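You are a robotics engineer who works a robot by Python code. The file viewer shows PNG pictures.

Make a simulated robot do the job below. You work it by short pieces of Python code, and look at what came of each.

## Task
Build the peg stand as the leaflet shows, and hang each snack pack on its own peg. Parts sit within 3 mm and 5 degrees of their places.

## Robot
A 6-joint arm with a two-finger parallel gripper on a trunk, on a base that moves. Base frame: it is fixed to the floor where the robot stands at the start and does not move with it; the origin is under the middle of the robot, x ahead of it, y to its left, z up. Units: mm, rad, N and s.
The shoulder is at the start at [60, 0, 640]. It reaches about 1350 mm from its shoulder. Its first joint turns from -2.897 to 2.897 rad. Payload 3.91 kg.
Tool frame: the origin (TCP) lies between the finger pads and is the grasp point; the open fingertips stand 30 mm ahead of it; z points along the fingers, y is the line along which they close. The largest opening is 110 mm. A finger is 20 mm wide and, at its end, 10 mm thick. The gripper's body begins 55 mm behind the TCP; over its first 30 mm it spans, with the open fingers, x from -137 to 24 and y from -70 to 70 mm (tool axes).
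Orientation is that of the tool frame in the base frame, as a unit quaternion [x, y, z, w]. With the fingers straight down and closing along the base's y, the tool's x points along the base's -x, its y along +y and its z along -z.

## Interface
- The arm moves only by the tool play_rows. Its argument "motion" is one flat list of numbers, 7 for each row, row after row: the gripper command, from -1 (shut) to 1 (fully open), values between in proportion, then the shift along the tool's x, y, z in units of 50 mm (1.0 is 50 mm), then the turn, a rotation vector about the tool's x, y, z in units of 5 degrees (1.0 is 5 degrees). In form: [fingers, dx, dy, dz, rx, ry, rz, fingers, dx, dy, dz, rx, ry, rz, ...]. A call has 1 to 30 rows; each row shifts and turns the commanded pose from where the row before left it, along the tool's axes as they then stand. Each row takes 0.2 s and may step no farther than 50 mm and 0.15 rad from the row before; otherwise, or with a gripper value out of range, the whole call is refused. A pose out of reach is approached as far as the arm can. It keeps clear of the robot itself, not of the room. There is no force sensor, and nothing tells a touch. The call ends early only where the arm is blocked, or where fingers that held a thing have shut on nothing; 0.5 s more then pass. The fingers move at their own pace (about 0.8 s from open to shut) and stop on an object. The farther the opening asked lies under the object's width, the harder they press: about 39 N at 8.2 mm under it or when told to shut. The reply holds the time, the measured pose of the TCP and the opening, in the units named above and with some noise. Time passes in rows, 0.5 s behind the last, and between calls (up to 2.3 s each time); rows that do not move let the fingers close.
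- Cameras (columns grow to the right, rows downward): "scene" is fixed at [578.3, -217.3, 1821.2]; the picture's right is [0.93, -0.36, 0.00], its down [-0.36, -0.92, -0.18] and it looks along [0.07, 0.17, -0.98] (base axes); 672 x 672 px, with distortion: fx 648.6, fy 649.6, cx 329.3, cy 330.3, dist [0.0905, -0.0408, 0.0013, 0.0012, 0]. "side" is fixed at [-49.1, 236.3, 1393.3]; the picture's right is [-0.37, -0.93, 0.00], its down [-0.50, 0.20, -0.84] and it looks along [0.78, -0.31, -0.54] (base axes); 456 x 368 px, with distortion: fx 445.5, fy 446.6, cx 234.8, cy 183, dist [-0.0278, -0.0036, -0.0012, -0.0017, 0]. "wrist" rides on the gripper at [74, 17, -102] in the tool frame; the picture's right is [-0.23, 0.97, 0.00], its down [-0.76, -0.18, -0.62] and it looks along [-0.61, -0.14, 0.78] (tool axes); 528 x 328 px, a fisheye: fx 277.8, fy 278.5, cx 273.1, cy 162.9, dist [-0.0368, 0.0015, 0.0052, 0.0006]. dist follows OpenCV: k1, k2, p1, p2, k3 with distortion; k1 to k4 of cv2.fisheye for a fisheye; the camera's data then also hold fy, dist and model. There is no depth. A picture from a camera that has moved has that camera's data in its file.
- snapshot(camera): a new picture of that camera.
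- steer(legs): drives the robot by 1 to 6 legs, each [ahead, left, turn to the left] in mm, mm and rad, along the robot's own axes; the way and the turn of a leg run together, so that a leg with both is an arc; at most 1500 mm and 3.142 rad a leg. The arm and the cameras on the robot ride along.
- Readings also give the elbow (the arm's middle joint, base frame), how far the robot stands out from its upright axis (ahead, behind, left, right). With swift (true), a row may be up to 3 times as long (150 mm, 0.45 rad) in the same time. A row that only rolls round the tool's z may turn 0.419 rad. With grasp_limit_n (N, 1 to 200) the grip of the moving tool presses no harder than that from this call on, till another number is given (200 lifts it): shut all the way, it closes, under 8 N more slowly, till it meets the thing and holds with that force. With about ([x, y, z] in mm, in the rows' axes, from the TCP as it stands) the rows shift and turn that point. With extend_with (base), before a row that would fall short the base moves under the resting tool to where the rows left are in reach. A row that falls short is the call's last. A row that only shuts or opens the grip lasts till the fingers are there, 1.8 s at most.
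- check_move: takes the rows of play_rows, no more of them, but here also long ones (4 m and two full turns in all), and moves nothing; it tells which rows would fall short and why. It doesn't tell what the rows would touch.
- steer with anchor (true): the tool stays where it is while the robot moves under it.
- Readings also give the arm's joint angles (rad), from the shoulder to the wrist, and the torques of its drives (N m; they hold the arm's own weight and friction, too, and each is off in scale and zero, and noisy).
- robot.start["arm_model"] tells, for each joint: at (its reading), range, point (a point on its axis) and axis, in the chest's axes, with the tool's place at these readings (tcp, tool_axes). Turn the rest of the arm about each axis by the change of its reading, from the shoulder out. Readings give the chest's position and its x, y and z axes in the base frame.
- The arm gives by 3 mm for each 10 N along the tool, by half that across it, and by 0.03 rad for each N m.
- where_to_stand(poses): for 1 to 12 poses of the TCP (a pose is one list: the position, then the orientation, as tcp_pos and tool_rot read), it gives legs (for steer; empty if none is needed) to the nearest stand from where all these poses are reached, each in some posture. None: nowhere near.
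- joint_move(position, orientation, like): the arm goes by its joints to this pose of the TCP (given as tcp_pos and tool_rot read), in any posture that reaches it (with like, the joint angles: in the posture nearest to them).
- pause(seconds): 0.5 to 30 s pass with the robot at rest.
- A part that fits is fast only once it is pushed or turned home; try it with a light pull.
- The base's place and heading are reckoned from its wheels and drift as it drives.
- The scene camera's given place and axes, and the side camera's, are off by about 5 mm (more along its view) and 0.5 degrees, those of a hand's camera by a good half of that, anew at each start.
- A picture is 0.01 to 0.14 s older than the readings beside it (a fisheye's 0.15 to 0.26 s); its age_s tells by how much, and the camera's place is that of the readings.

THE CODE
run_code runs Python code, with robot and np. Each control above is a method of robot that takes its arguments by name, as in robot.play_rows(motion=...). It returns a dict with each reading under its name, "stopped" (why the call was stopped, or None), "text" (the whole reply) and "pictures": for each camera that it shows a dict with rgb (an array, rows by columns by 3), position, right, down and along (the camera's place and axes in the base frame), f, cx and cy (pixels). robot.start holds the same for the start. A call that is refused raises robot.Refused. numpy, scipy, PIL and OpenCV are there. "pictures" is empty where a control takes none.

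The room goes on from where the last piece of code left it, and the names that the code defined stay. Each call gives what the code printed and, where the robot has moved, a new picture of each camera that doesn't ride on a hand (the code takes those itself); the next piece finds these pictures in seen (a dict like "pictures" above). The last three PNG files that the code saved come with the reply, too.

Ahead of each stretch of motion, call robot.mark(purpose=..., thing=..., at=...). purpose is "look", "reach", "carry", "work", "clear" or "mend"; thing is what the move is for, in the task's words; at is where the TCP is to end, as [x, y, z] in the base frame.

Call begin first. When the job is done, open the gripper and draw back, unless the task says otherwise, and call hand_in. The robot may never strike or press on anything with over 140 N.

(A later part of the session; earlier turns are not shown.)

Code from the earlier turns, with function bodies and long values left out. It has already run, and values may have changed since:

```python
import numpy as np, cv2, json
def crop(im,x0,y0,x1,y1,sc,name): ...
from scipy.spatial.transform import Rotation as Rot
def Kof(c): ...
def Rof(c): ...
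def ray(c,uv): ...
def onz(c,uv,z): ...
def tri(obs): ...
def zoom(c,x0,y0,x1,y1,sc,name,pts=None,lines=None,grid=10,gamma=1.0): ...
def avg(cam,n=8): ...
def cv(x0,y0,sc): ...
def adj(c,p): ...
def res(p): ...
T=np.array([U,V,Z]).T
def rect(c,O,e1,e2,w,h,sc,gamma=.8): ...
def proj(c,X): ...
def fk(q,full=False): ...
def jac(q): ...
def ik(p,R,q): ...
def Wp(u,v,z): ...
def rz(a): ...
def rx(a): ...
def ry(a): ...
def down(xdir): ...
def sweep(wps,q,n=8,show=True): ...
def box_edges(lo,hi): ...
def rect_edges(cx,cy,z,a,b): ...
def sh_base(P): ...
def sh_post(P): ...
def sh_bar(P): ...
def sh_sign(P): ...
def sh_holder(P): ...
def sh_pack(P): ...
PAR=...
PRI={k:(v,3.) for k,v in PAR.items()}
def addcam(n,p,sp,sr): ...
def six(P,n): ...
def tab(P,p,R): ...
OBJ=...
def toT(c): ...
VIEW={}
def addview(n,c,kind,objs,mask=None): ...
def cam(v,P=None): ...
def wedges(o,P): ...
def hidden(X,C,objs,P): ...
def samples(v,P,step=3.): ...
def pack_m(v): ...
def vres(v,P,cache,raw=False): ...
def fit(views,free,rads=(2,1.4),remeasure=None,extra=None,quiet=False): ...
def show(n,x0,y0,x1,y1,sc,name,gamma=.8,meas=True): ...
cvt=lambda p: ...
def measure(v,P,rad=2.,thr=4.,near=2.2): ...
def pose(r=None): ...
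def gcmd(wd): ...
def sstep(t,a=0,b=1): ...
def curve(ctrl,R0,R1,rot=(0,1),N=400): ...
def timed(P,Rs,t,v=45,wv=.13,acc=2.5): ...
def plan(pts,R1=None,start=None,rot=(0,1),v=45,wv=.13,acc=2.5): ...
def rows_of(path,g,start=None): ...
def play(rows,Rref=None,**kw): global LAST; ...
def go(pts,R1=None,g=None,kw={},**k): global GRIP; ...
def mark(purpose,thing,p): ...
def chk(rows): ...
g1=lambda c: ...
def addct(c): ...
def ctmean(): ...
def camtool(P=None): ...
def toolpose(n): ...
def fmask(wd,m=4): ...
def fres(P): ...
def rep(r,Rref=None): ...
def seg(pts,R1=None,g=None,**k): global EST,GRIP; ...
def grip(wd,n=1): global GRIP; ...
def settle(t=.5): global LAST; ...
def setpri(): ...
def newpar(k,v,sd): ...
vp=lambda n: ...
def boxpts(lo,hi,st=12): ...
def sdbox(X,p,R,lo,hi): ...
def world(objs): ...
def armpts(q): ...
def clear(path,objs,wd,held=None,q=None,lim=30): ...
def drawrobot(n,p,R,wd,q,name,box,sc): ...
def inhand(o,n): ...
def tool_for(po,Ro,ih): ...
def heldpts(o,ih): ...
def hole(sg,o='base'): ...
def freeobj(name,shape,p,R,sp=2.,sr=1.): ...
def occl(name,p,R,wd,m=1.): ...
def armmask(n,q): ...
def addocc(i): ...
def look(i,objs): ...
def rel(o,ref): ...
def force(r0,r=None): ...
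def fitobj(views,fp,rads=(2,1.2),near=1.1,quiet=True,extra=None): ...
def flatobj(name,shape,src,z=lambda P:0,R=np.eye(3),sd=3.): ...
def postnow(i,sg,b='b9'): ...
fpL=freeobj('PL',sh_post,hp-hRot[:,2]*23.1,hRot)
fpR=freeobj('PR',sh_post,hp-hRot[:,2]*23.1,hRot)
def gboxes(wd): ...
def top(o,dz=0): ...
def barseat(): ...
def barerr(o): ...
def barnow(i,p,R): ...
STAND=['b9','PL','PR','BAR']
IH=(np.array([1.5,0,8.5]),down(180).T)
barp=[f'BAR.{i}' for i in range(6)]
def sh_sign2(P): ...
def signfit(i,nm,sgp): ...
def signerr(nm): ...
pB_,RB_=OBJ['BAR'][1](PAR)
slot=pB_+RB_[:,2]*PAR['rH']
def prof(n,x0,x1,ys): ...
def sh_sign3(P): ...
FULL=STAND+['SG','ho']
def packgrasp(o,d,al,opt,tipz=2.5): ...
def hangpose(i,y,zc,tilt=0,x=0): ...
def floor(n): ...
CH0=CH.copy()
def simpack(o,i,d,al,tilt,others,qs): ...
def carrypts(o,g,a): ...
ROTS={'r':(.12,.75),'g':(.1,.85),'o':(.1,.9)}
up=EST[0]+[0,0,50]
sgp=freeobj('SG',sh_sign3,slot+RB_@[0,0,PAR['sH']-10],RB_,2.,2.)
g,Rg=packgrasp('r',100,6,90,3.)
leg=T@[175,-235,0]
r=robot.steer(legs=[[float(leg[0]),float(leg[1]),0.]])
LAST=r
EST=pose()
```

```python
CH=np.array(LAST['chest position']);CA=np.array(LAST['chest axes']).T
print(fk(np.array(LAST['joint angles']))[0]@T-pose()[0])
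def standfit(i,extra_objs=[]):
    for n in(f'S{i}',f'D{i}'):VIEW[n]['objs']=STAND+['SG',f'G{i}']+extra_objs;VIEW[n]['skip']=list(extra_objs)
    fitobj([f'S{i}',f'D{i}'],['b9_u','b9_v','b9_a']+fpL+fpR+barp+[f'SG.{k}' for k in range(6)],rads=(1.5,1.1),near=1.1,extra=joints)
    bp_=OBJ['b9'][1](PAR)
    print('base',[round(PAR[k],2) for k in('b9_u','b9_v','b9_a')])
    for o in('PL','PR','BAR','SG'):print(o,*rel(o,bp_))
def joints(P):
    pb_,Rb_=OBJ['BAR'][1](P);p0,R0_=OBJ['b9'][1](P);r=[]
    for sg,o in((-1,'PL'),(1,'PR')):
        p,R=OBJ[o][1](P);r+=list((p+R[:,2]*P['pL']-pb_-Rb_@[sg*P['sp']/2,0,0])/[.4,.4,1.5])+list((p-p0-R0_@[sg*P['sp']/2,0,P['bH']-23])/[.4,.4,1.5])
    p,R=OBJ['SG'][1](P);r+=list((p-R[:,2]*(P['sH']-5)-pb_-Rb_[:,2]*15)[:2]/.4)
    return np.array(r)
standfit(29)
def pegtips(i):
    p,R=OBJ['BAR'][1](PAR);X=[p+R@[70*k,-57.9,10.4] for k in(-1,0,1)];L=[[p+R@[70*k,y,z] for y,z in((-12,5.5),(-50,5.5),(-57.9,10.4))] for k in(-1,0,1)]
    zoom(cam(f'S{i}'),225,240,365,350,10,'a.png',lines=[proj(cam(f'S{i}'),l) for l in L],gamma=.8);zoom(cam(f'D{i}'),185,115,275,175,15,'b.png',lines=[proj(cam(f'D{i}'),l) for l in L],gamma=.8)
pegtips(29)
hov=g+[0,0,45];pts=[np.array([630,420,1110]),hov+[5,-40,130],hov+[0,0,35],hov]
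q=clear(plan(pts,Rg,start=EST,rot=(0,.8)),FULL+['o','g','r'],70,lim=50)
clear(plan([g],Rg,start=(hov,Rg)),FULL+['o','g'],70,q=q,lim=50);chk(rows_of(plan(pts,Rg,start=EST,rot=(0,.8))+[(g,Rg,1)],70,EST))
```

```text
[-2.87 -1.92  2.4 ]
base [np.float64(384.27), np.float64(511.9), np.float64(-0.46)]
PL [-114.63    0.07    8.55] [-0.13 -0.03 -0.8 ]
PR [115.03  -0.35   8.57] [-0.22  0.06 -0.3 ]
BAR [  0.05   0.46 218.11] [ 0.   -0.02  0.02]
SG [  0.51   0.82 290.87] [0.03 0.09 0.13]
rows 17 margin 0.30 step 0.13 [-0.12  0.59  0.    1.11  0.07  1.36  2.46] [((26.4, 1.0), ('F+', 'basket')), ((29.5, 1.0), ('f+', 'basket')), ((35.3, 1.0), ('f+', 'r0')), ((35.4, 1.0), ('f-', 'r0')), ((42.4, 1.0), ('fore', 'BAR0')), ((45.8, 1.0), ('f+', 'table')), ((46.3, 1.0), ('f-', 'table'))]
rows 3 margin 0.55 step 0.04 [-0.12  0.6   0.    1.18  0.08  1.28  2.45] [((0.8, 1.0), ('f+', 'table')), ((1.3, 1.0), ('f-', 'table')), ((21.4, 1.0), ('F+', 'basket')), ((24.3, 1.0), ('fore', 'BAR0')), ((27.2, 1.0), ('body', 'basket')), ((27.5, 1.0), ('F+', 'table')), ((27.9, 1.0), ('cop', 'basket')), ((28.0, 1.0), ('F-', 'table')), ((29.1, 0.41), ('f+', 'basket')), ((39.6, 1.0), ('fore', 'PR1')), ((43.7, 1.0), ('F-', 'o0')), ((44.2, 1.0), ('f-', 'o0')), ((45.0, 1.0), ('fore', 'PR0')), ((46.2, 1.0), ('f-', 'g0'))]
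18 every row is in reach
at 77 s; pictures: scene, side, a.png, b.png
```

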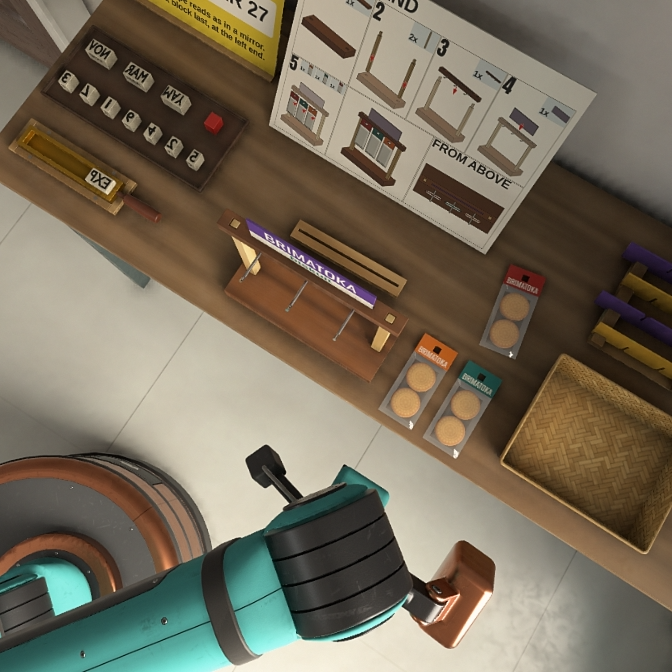

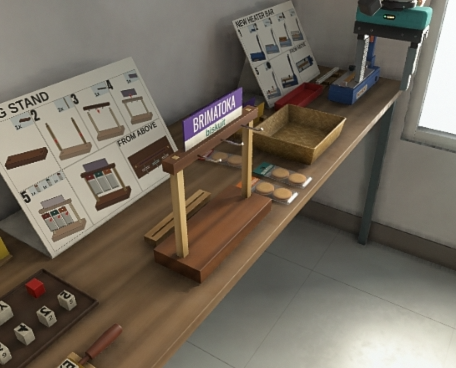

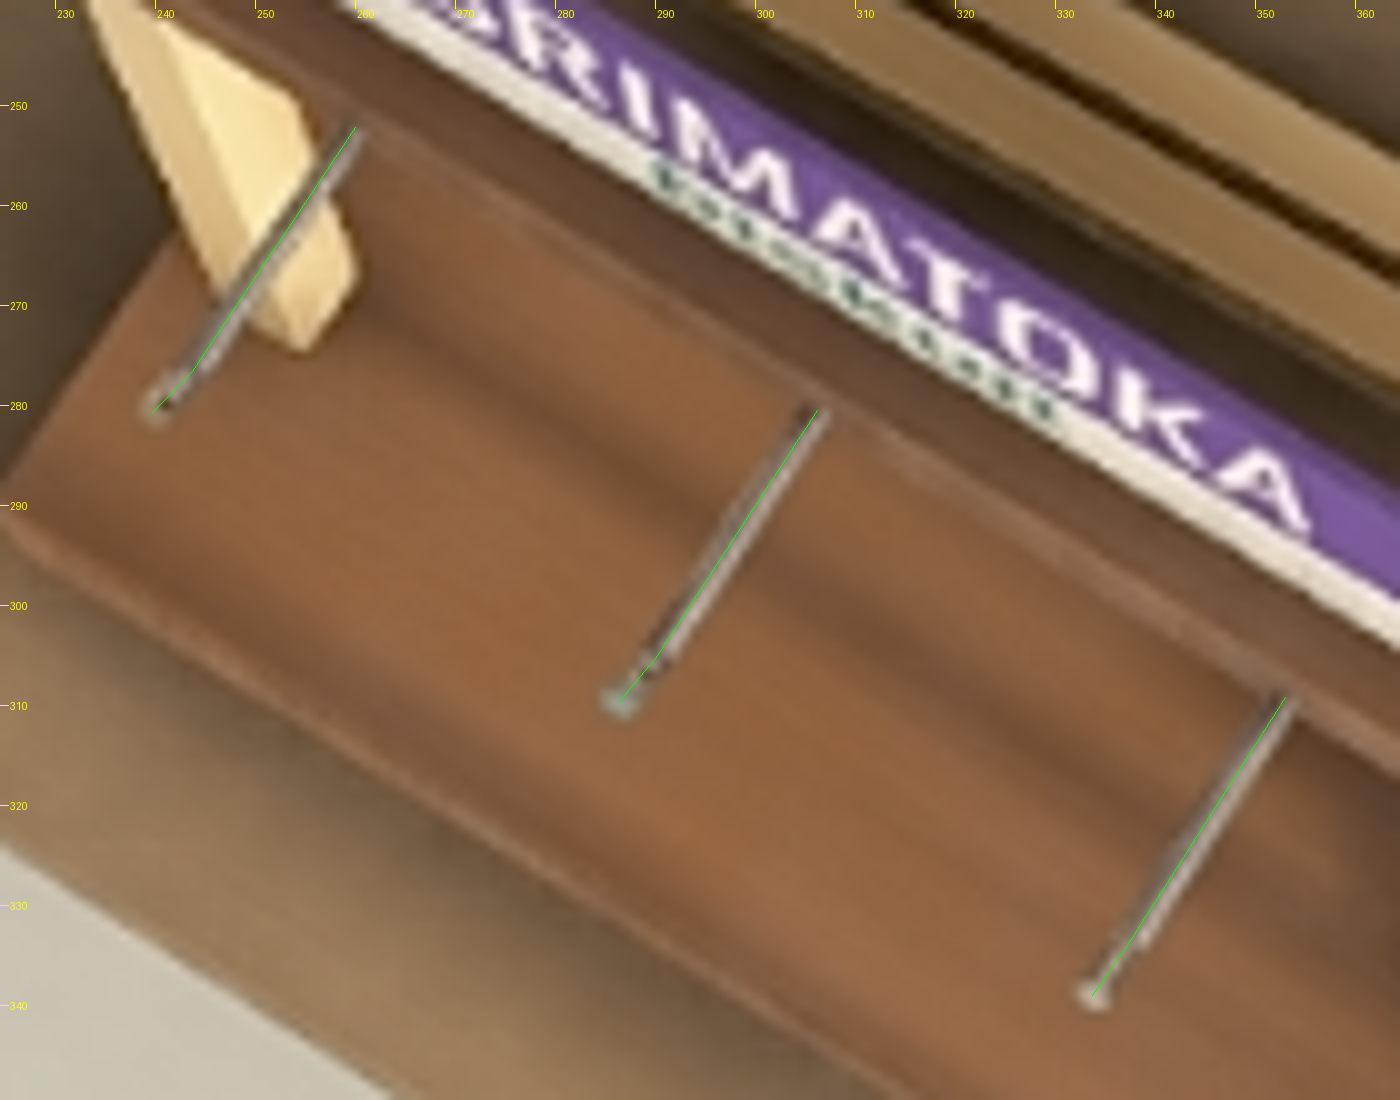

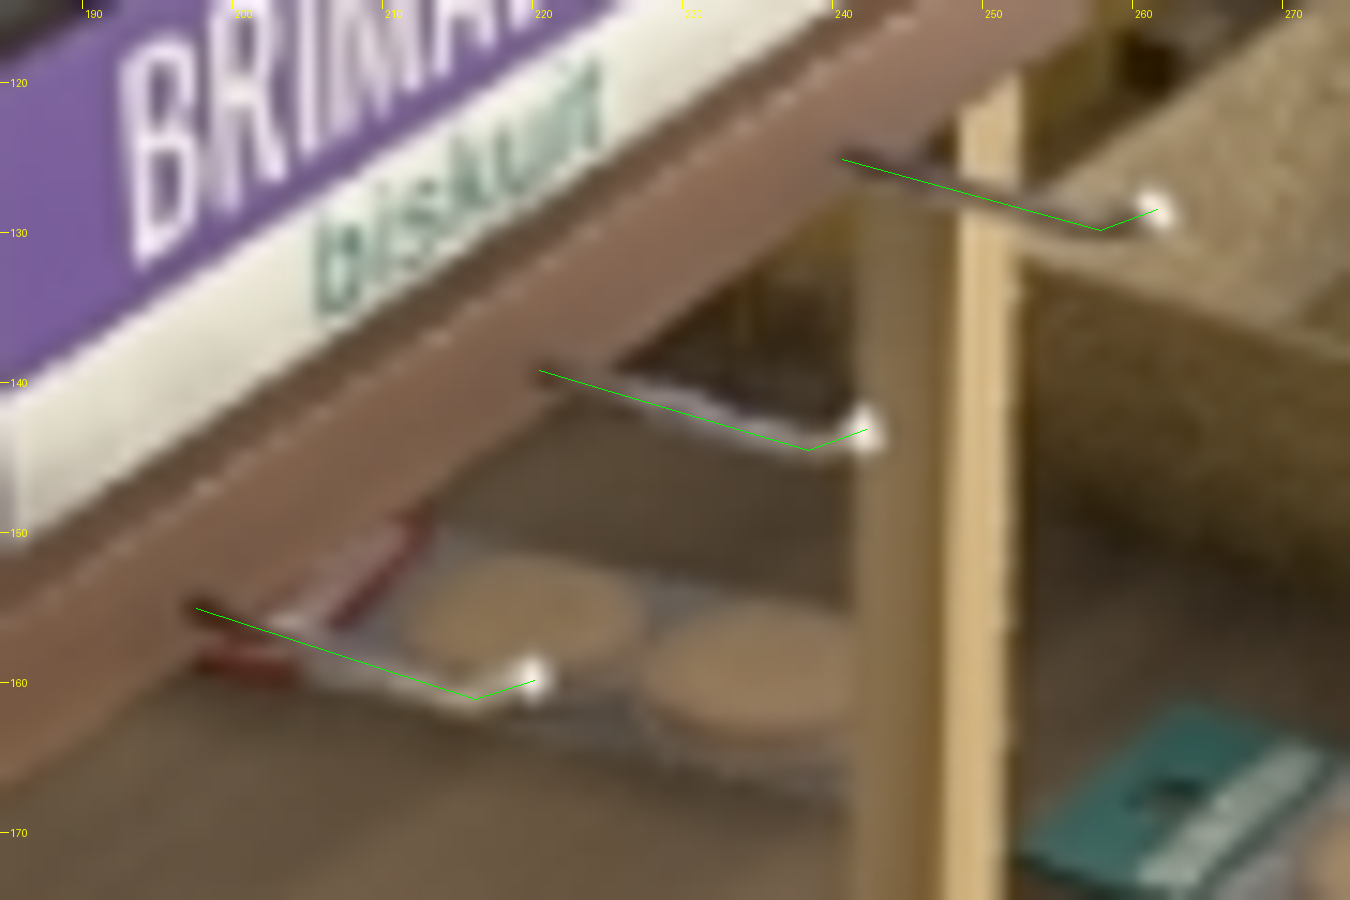

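```python
mark('reach','red snack pack',g)
play(seg(pts,Rg,g=70,rot=(0,.8)));settle()
def setpri():
    for k in PAR:
        if k[0]=='W' and '_' in k: PRI[k]=(0,(.8 if int(k[1:k.index('_')])<29 else 1.6) if k[-1] in '012' else .15)
look(30,STAND+['SG','ho','o','g','r'])
fit(['W30'],vp('W30'),rads=(5,3,1.5));tp,tR=toolpose('W30');print(tp-EST[0],np.degrees(Rot.from_matrix(tR@EST[1].T).as_rotvec()))
show('W30',0,0,528,328,2.6,'a.png')
```

```text
t 81.3 p [657.01 630.89 877.4 ] p-est [-2.96  1.05 -0.61] dR [0.25 0.04 0.26] w 69.8 stop None 
  q [-0.124, 0.579, 0.0, 1.119, 0.077, 1.356, 2.454] tau [0.47, -54.33, 0.8, -20.23, -0.08, 0.2, 0.1]
t 81.8 p [657.21 630.99 877.3 ] p-est [-2.76  1.15 -0.71] dR [0.25 0.04 0.26] w 69.8 stop None 
  q [-0.124, 0.579, 0.0, 1.119, 0.077, 1.356, 2.454] tau [0.24, -54.25, 0.61, -20.79, -0.08, 0.09, 0.19]
{'W30': (384, 0.22)}

[ 0.38  1.66 -2.58] [-0.07  0.65  0.33]
at 82 s; pictures: scene, side, a.png
```

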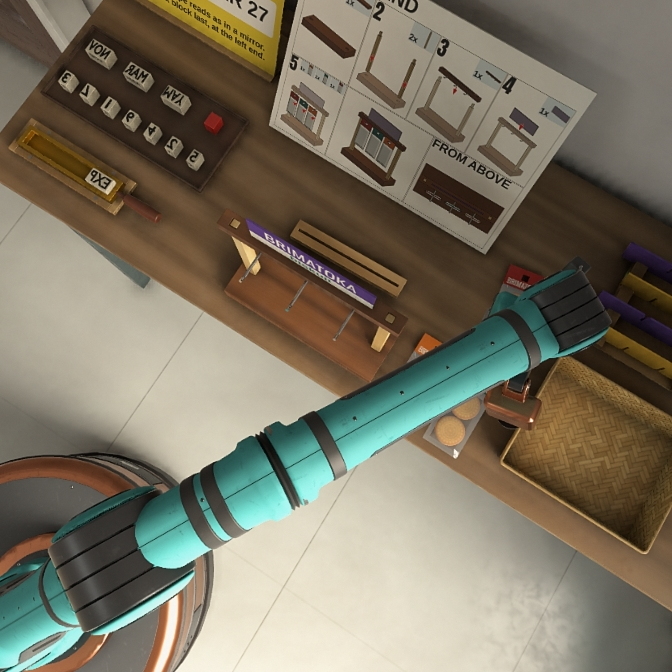

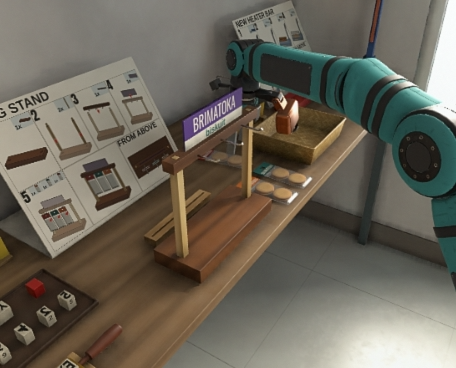

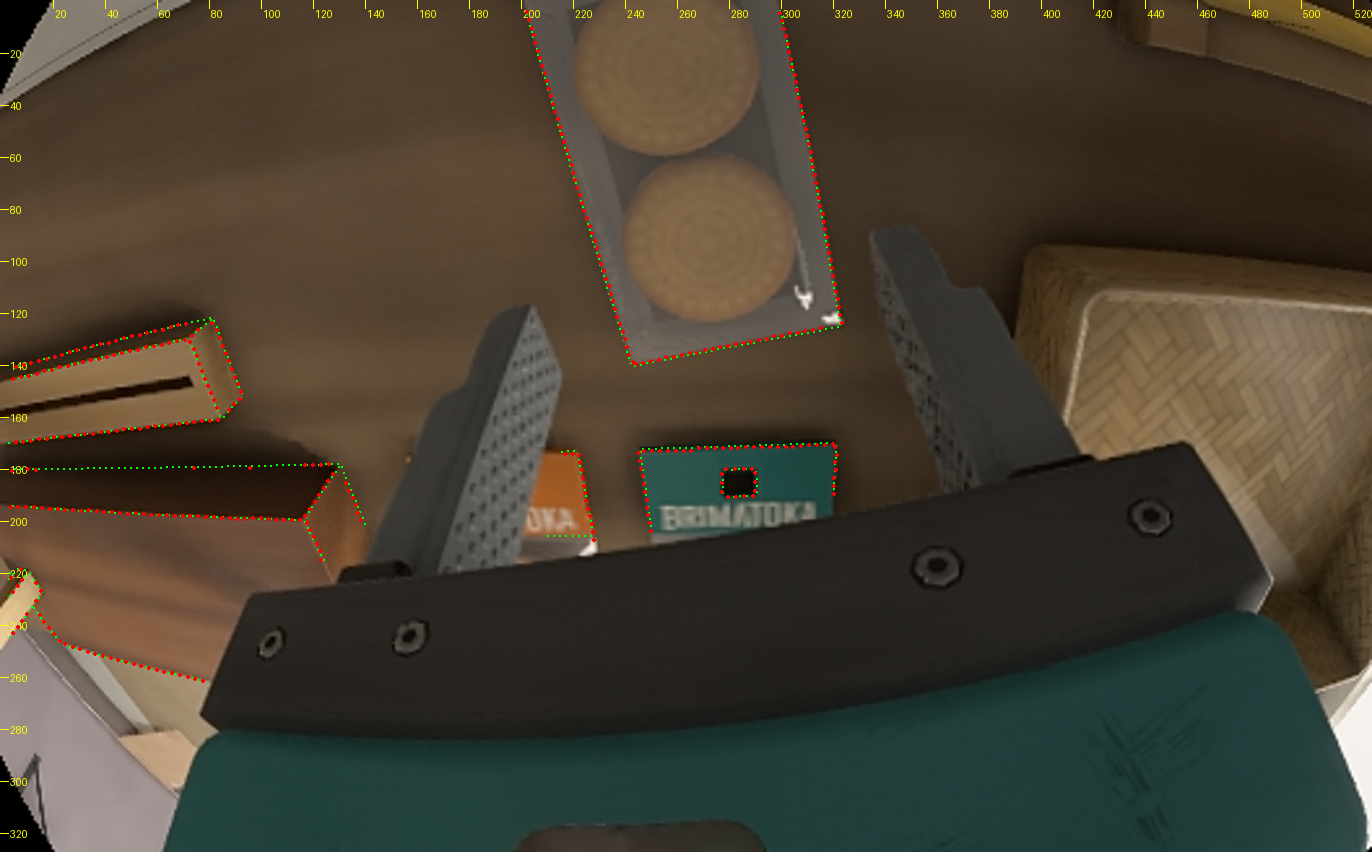

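```python
def packdown(o,i,d,al,name):
    global EST,g,Rg
    EST=toolpose(f'W{i-1}');g,Rg=packgrasp(o,d,al,90,2.7);R0=LAST
    mark('reach',name,g)
    play(seg([g+[0,0,22],g],Rg,v=14));settle();print('F',force(R0))
    look(i,STAND+['SG','ho']+PACKS);fit([f'W{i}'],vp(f'W{i}'),rads=(7,4,2,1.5));ih=inhand(o,f'W{i}')
    print('edge points in tool',[ih[0]+ih[1]@[sx*30,-d,0] for sx in(-1,1)]);show(f'W{i}',0,0,528,328,2.6,'a.png')
PACKS=['o','g','r']
packdown('r',31,100,6,'red snack pack')
```

```text
t 83.3 p [659.37 630.37 834.5 ] p-est [-0.59  0.49  1.79] dR [-0.04 -0.57 -0.18] w 69.8 stop None 
  q [-0.126, 0.583, 0.0, 1.19, 0.065, 1.276, 2.461] tau [0.14, -54.28, 0.85, -20.63, -0.15, -0.03, 0.12]
t 83.8 p [659.23 630.35 834.5 ] p-est [-0.73  0.47  1.79] dR [-0.04 -0.57 -0.18] w 69.8 stop None 
  q [-0.127, 0.583, 0.0, 1.192, 0.065, 1.276, 2.461] tau [0.5, -54.1, 0.46, -19.48, -0.08, 0.17, 0.15]
F [0.43 1.14 1.04]
{'W31': (281, 0.18)}

edge points in tool [array([  0.33, -30.12,  28.07]), array([ 0.53, 29.88, 28.26])]
at 84 s; pictures: scene, side, a.png
```

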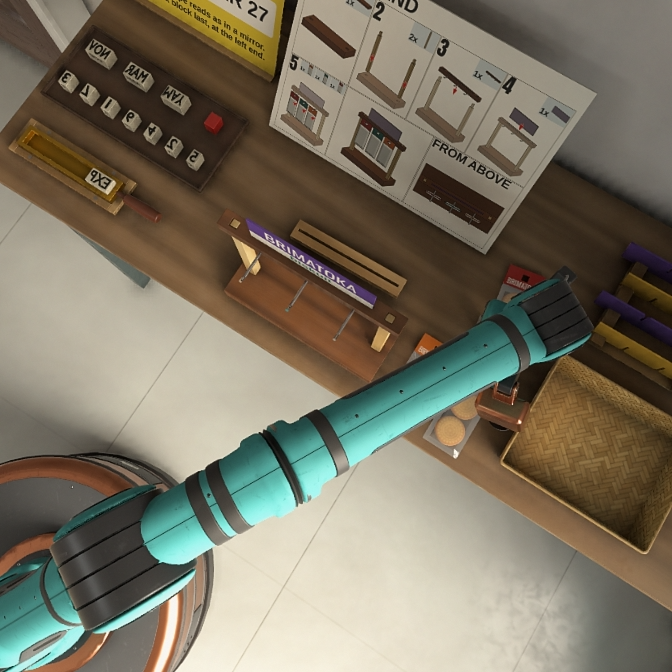

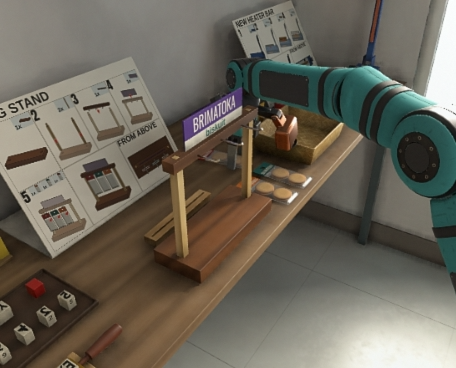

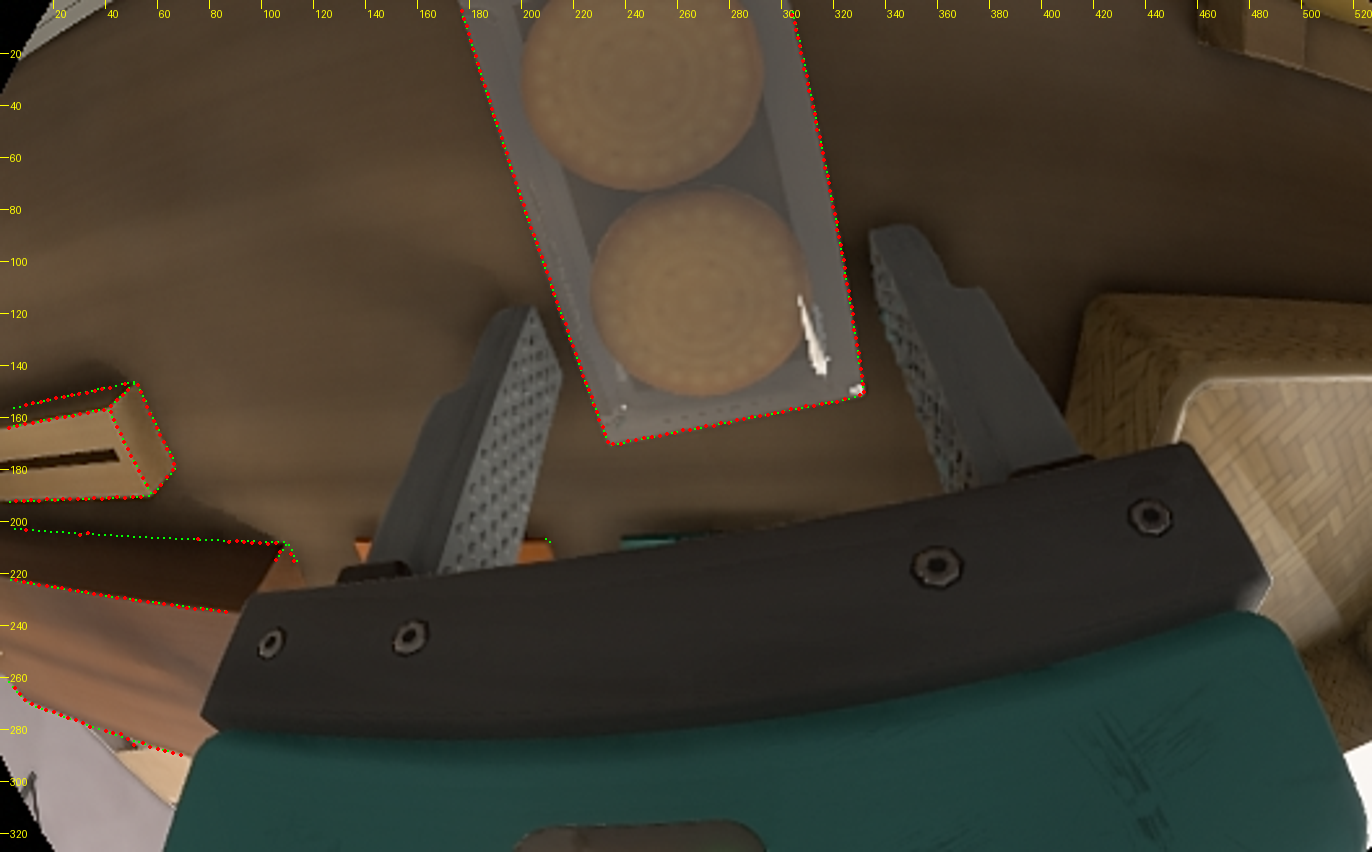

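```python
def packgrip(o,i,d,dz):
    global EST,IH
    play((seg([EST[0]-[0,0,dz]],v=3,acc=1) if dz else [])+grip(0),grasp_limit_n=15);settle()
    nm=f'{o}{i}';fp=freeobj(nm,sh_pack,*OBJ[o][1](PAR),1.5,.7)
    look(i,STAND+['SG','ho',nm]+[k for k in PACKS if k!=o]);VIEW[f'W{i}']['skip']=[]
    fit([f'W{i}'],vp(f'W{i}'),rads=(7,4,2),quiet=True);fit([f'W{i}'],vp(f'W{i}')+fp,rads=(3,1.5),quiet=True)
    IH=inhand(nm,f'W{i}');print('edge points in tool',[IH[0]+IH[1]@[sx*30,-d,0] for sx in(-1,1)],IH[0],np.degrees(Rot.from_matrix(down(90)@IH[1]).as_rotvec()),rel(nm,OBJ[o][1](PAR)))
    print(toolpose(f'W{i}')[0]-EST[0]);EST=toolpose(f'W{i}');show(f'W{i}',0,0,528,328,2.6,'a.png')
packgrip('r',32,100,1.9)
a_=tool_for(*hangpose(-1,-69,10.4,3),IH);pts=carrypts('r',EST[0],a_[0])
path=plan(pts,a_[1],start=EST,rot=ROTS['r'],wv=.11)
clear(path,FULL+['o','g'],60,heldpts('r',IH),lim=40);chk(rows_of(path,0,EST))
```

```text
t 85.0 p [657.75 630.21 833.1 ] p-est [-2.21  0.33  2.29] dR [-0.15 -0.55 -0.18] w 59.4 stop None 
  q [-0.127, 0.585, 0.0, 1.192, 0.065, 1.276, 2.461] tau [0.92, -54.25, 1.17, -20.68, -0.08, 0.18, 0.17]
t 85.5 p [657.53 630.25 833.2 ] p-est [-2.43  0.38  2.39] dR [-0.15 -0.55 -0.18] w 59.4 stop None 
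  q [-0.127, 0.585, 0.0, 1.19, 0.065, 1.278, 2.461] tau [0.29, -55.2, 1.16, -20.73, -0.09, 0.19, 0.19]
edge points in tool [array([  0.72, -29.45,  26.38]), array([ 1.46, 30.54, 26.45])] [100.56  -0.7   36.62] [-5.85  0.03  0.72] (array([ 0.28,  1.67, -0.25]), array([-0.06,  0.07,  0.65]))
[0.75 0.95 0.34]
rows 22 margin 0.07 step 0.22 [-0.39 -0.14  0.    2.41  2.79  0.78  0.28] [((6.2, 1.0), ('held', 'peg-1')), ((10.1, 0.02), ('held', 'table')), ((12.3, 0.02), ('f+', 'table')), ((12.9, 0.02), ('f-', 'table')), ((25.9, 0.02), ('F+', 'basket')), ((28.2, 0.02), ('fore', 'BAR0')), ((28.4, 0.5), ('held', 'BAR0')), ((29.2, 0.04), ('held', 'g0')), ((33.4, 0.02), ('f+', 'basket')), ((36.0, 0.94), ('held', 'peg0')), ((36.4, 0.04), ('held', 'o0')), ((38.1, 0.02), ('body', 'basket')), ((39.0, 0.02), ('F+', 'table')), ((39.6, 0.02), ('F-', 'table'))]
22 every row is in reach
at 85 s; pictures: scene, side, a.png
```

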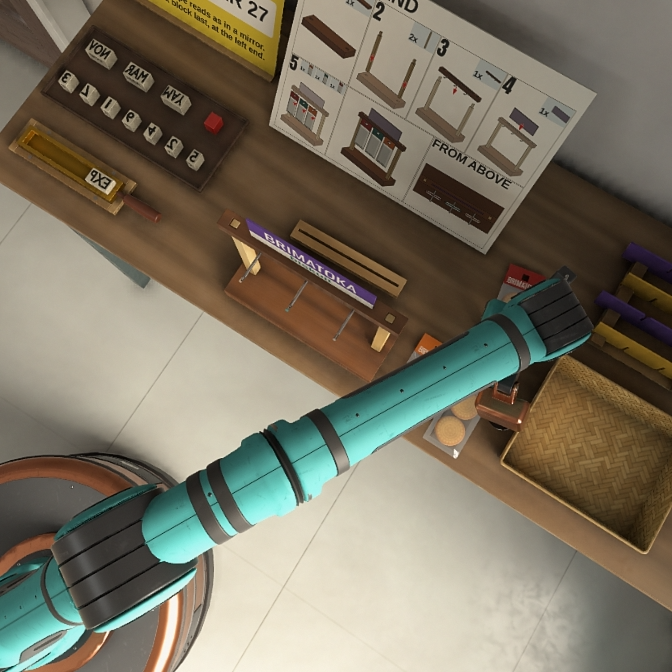

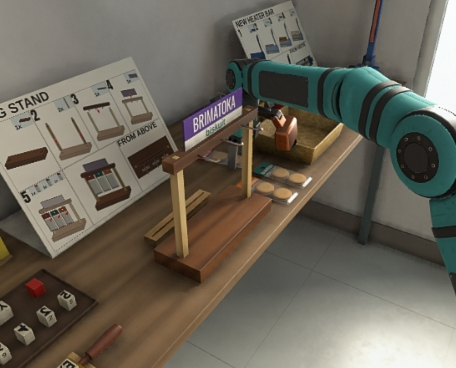

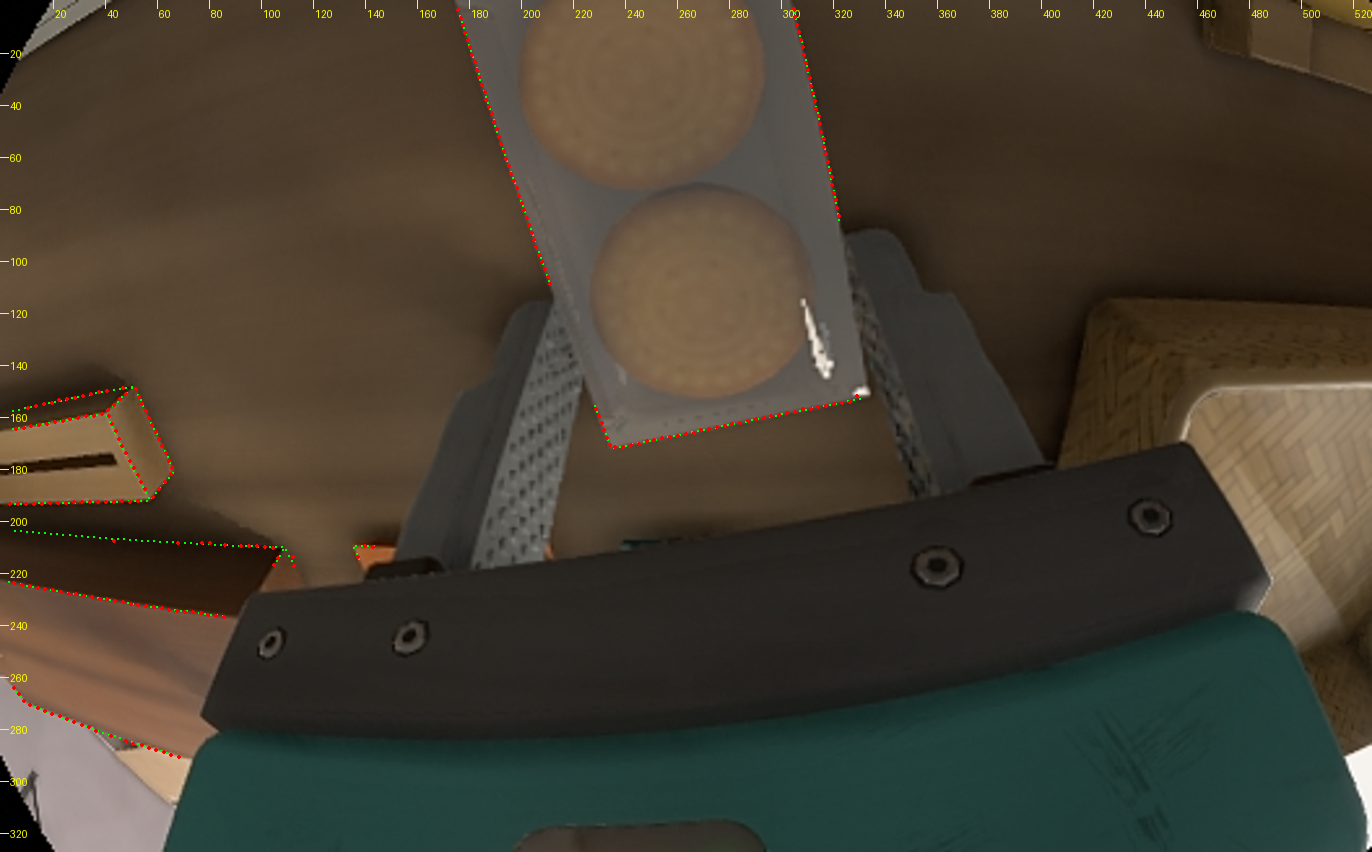

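```python
def packinhand(i,ih):
    # pack pose in the tool frame from the wrist picture alone
    n=f'W{i}';tp,tR=toolpose(n);nm=f'k{i}';fp=freeobj(nm,sh_pack,tp+tR@ih[0],tR@ih[1],2,3);old=VIEW[n]['objs'];VIEW[n]['objs']=[nm]
    fit([n],fp,rads=(5,2.5,1.5),quiet=True);VIEW[n]['objs']=old+[nm];h=inhand(nm,n)
    print('in hand',h[0],'change',h[0]-ih[0],np.degrees(Rot.from_matrix(h[1]@ih[1].T).as_rotvec()),len(VIEW[n]['m']));return h
mark('carry','red snack pack',a_[0])
play(seg([EST[0]+[0,-3,35]],v=18,acc=2))
look(33,[]);packinhand(33,IH);show('W33',100,0,430,230,4,'a.png')
```

```text
t 86.8 p [657.15 626.91 868.7 ] p-est [-3.57 -0.92  2.55] dR [-0.07 -0.68 -0.12] w 59.4 stop None 
  q [-0.126, 0.571, 0.0, 1.15, 0.063, 1.332, 2.463] tau [0.27, -54.49, 0.75, -20.59, -0.05, 0.02, 0.06]
in hand [100.72  -0.76  36.86] change [ 0.16 -0.05  0.24] [-0.08 -0.27 -0.08] 102
at 87 s; pictures: scene, side, a.png
```

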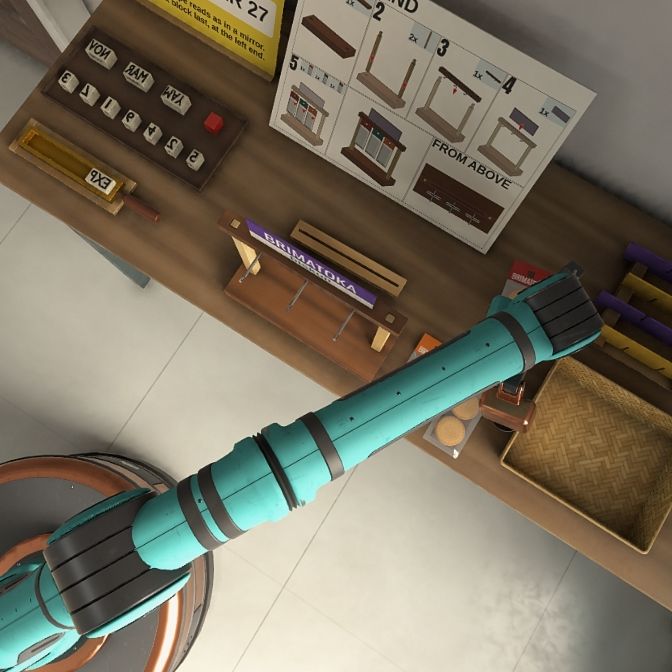

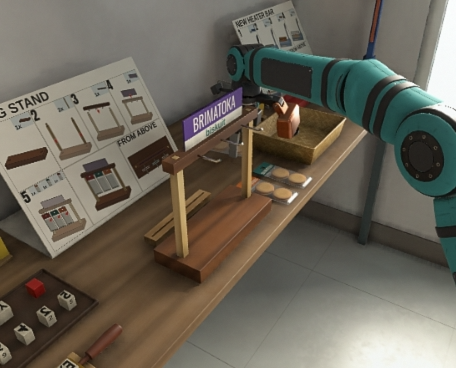

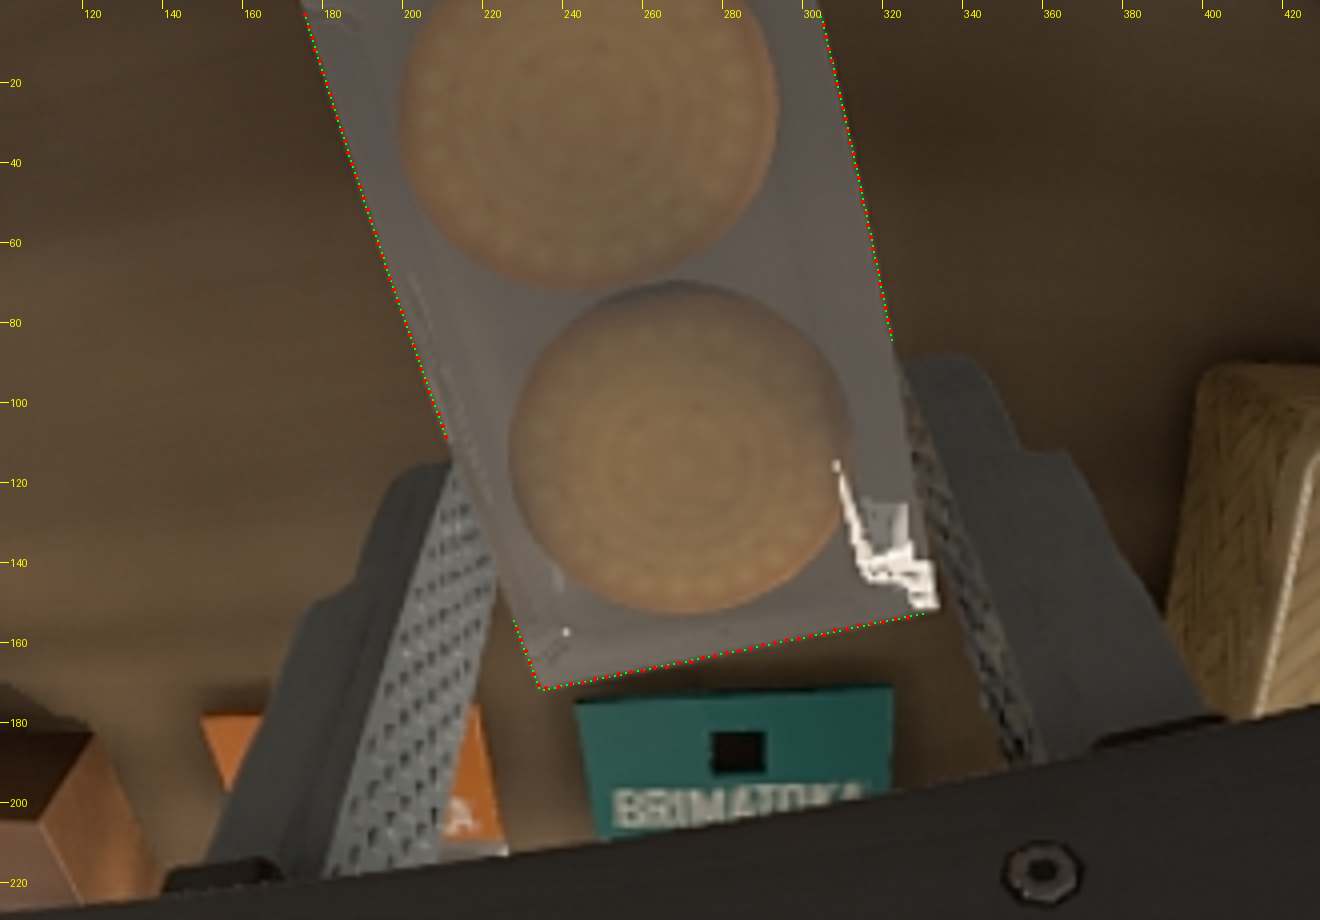

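```python
a_=tool_for(*hangpose(-1,-70,10.4,3),IH);a=a_[0]
pts=[EST[0]+[0,-25,60],np.array([640,480,960]),np.array([560,350,950]),a+[45,-40,8],a+[0,-20,0],a]
path=plan(pts,a_[1],start=EST,rot=(.08,.72),wv=.11,v=42)
clear(path,FULL+['o','g'],60,heldpts('r',IH),lim=40);r=robot.check_move(motion=[float(x) for row in rows_of(path,0,EST) for x in row]);print(r['text'])
assert 'every row is in reach' in r['text']
play(seg(pts,a_[1],rot=(.08,.72),wv=.11,v=42));settle()
def packnow(i,peg,others=[],init=None):
    nm=f'K{i}';fp=freeobj(nm,sh_pack,*(init or (EST[0]+EST[1]@IH[0],EST[1]@IH[1])),3,.6);look(i,STAND+['SG',nm]+others)
    for n in(f'S{i}',f'D{i}'):VIEW[n]['skip']=STAND+['SG']+others
    return nm,fp
def packrel(nm,peg):
    p,R=OBJ[nm][1](PAR);pb_,Rb_=OBJ['BAR'][1](PAR);x=Rb_.T@(p-pb_)-[70*peg,0,0]
    print(nm,'hole rel. peg',x,'rot',np.degrees(Rot.from_matrix(rz(PAR['b9_a']).T@R@rx(-90)).as_rotvec()));return x
def packshow(i,nm):
    p,R=OBJ[nm][1](PAR)
    u,v=proj(cam(f'S{i}'),p)[0].astype(int);show(f'S{i}',u-45,v-35,u+55,v+55,12,'a.png')
    u,v=proj(cam(f'D{i}'),p)[0].astype(int);show(f'D{i}',u-50,v-25,u+50,v+85,10,'b.png')
nm,fp=packnow(34,-1);packinhand(34,IH);packshow(34,nm);show('W34',0,0,528,328,2.4,'c.png')
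```

```text
rows 22 margin 0.07 step 0.21 [-0.39 -0.15  0.    2.42  2.79  0.78  0.28] [((7.2, 1.0), ('held', 'peg-1')), ((29.8, 0.02), ('F+', 'basket')), ((30.0, 0.48), ('held', 'BAR0')), ((32.0, 0.94), ('held', 'peg0')), ((33.8, 0.02), ('f+', 'basket')), ((39.1, 0.02), ('held', 'g0'))]
every row is in reach
t 92.1 p [310.52 409.24 923.2 ] p-est [-3.98 -1.31 -3.85] dR [ 0.21 -0.7  -0.16] w 59.4 stop None 
  q [-0.396, -0.152, 0.0, 2.426, 2.812, 0.789, 0.25] tau [1.3, -11.95, 1.59, -18.51, 0.07, 1.66, 0.16]
t 92.6 p [310.73 408.7  923.2 ] p-est [-3.76 -1.85 -3.85] dR [ 0.21 -0.7  -0.16] w 59.4 stop None 
  q [-0.394, -0.15, 0.0, 2.426, 2.808, 0.791, 0.251] tau [0.93, -11.65, 1.21, -18.65, 0.04, 1.58, 0.1]
in hand [100.73  -0.48  36.8 ] change [0.17 0.23 0.18] [-0.08 -0.09 -0.  ] 99
at 93 s; pictures: scene, side, a.png, b.png, c.png
```

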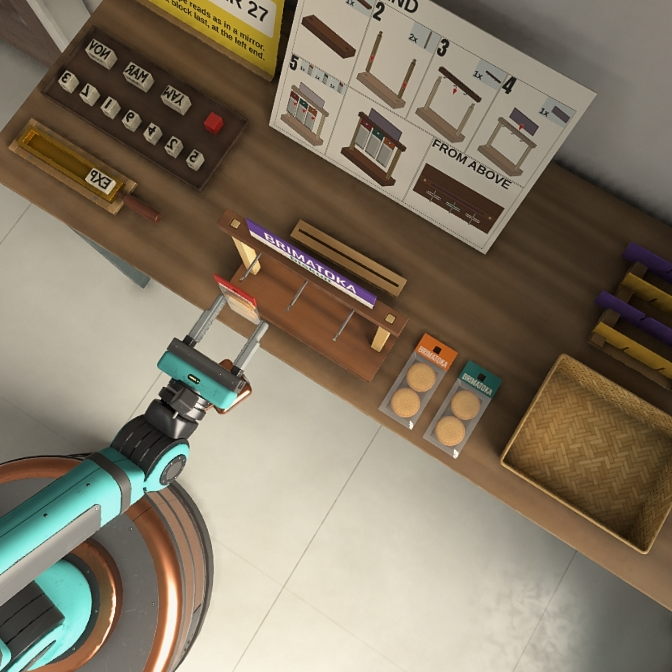

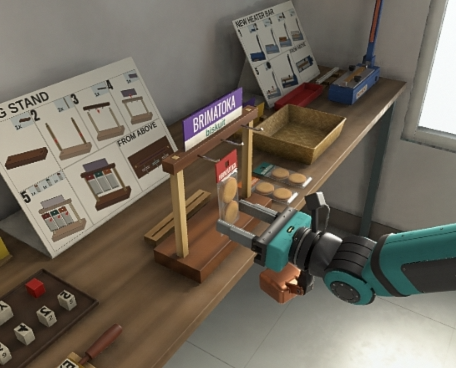

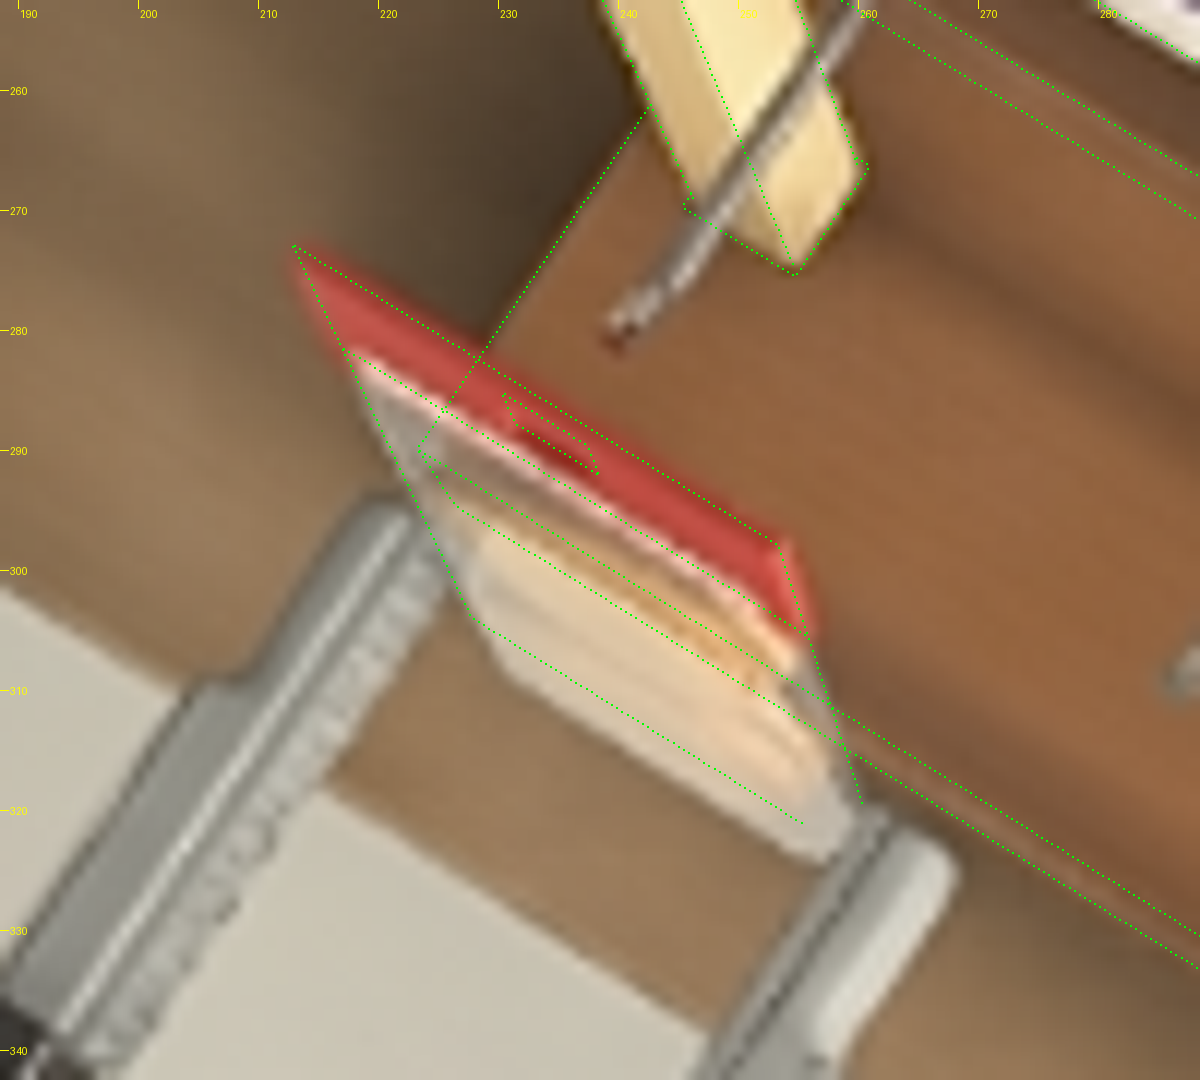

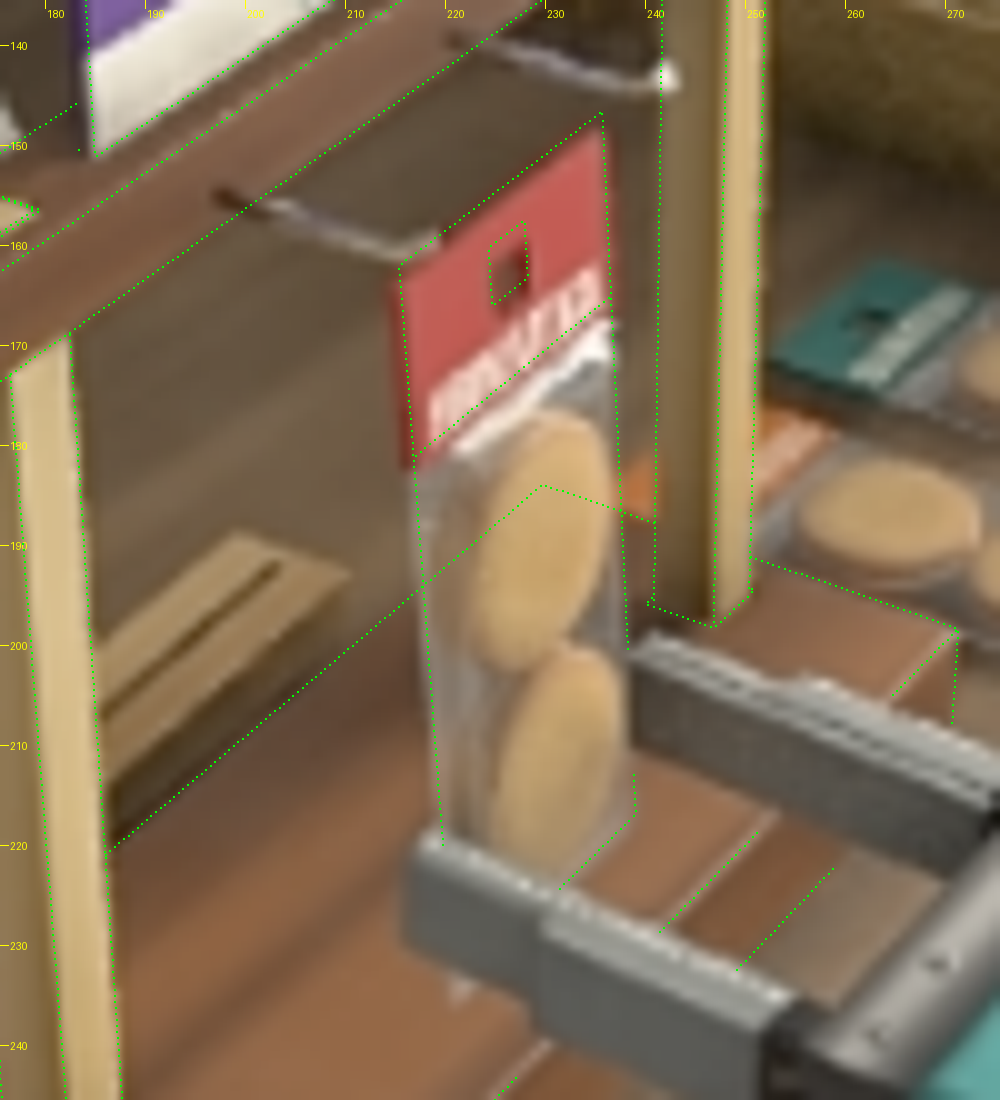

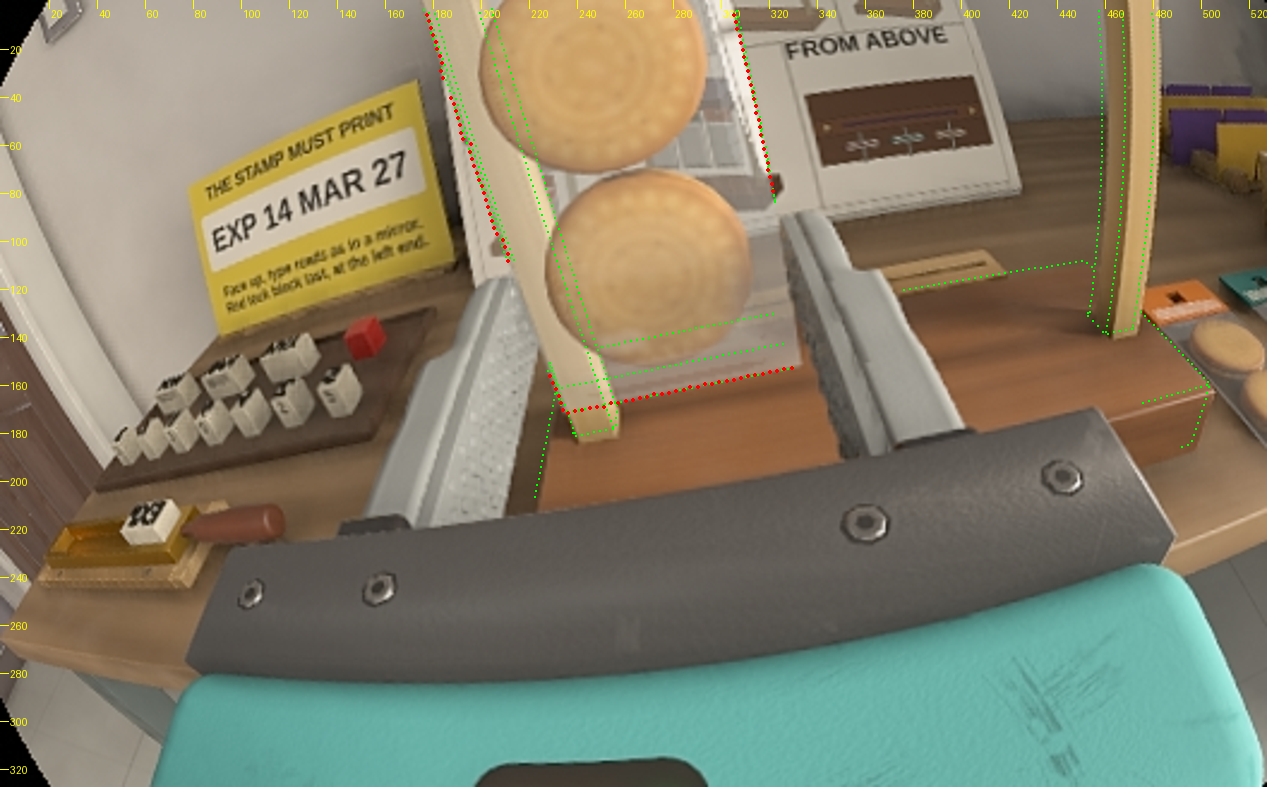

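```python
newpar('kT',3.,.6)
def sh_pack2(P):
    B=[((-P['kW']/2,P['kt']-P['kc'],-P['kT']/2),(P['kW']/2,P['kt'],P['kT']/2))];E=box_edges(*B[0])
    e=rect_edges(0,P['kt']-(P['kc']+P['kL'])/2,0,P['kW'],P['kL']-P['kc'])
    return [E[i] for i in(2,3,4,5,6,7)]+[e[0],e[1],e[3]]+rect_edges(0,0,P['kT']/2,P['kh'],P['kh']),B
def packfit(i,nm,fp,peg,wrist=True,rads=(2.5,1.5,1.1,1.1)):
    OBJ[nm]=(sh_pack2,OBJ[nm][1])
    VIEW[f'S{i}']['skip']+=[(nm,k) for k in(1,5,6,9,10,11,12)];VIEW[f'D{i}']['skip']+=[(nm,k) for k in(1,9,11,12)]
    vs=[f'S{i}',f'D{i}'];fr=list(fp)
    fitobj(vs,fr,rads=rads[:2],near=.6)
    if wrist:
        n=f'W{i}';VIEW[n]['objs']=[o for o in VIEW[n]['objs'] if o[0]!='k']+['ho'];VIEW[n]['skip']=[nm,'PL'];fit([n],vp(n),rads=(4,2,1.5),quiet=True)
        tp,tR=toolpose(n);OBJ['tmp']=(sh_pack2,lambda P:(tp+tR@IH[0],tR@IH[1]));print('by wrist:',end=' ');packrel('tmp',peg)
    fitobj(vs,fr,rads=rads[2:],near=.6);return packrel(nm,peg)
PAR['K34.2']=-3;PAR['K34.1']=-1
x=packfit(34,nm,fp,-1);packshow(34,nm);show('W34',0,0,528,328,2.4,'c.png')
```

```text
by wrist: tmp hole rel. peg [ -1.36 -70.     6.87] rot [-2.9  -0.33  0.05]
K34 hole rel. peg [ -0.99 -69.88   6.22] rot [-2.7  -0.17  0.01]
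at 93 s; pictures: a.png, b.png, c.png
```

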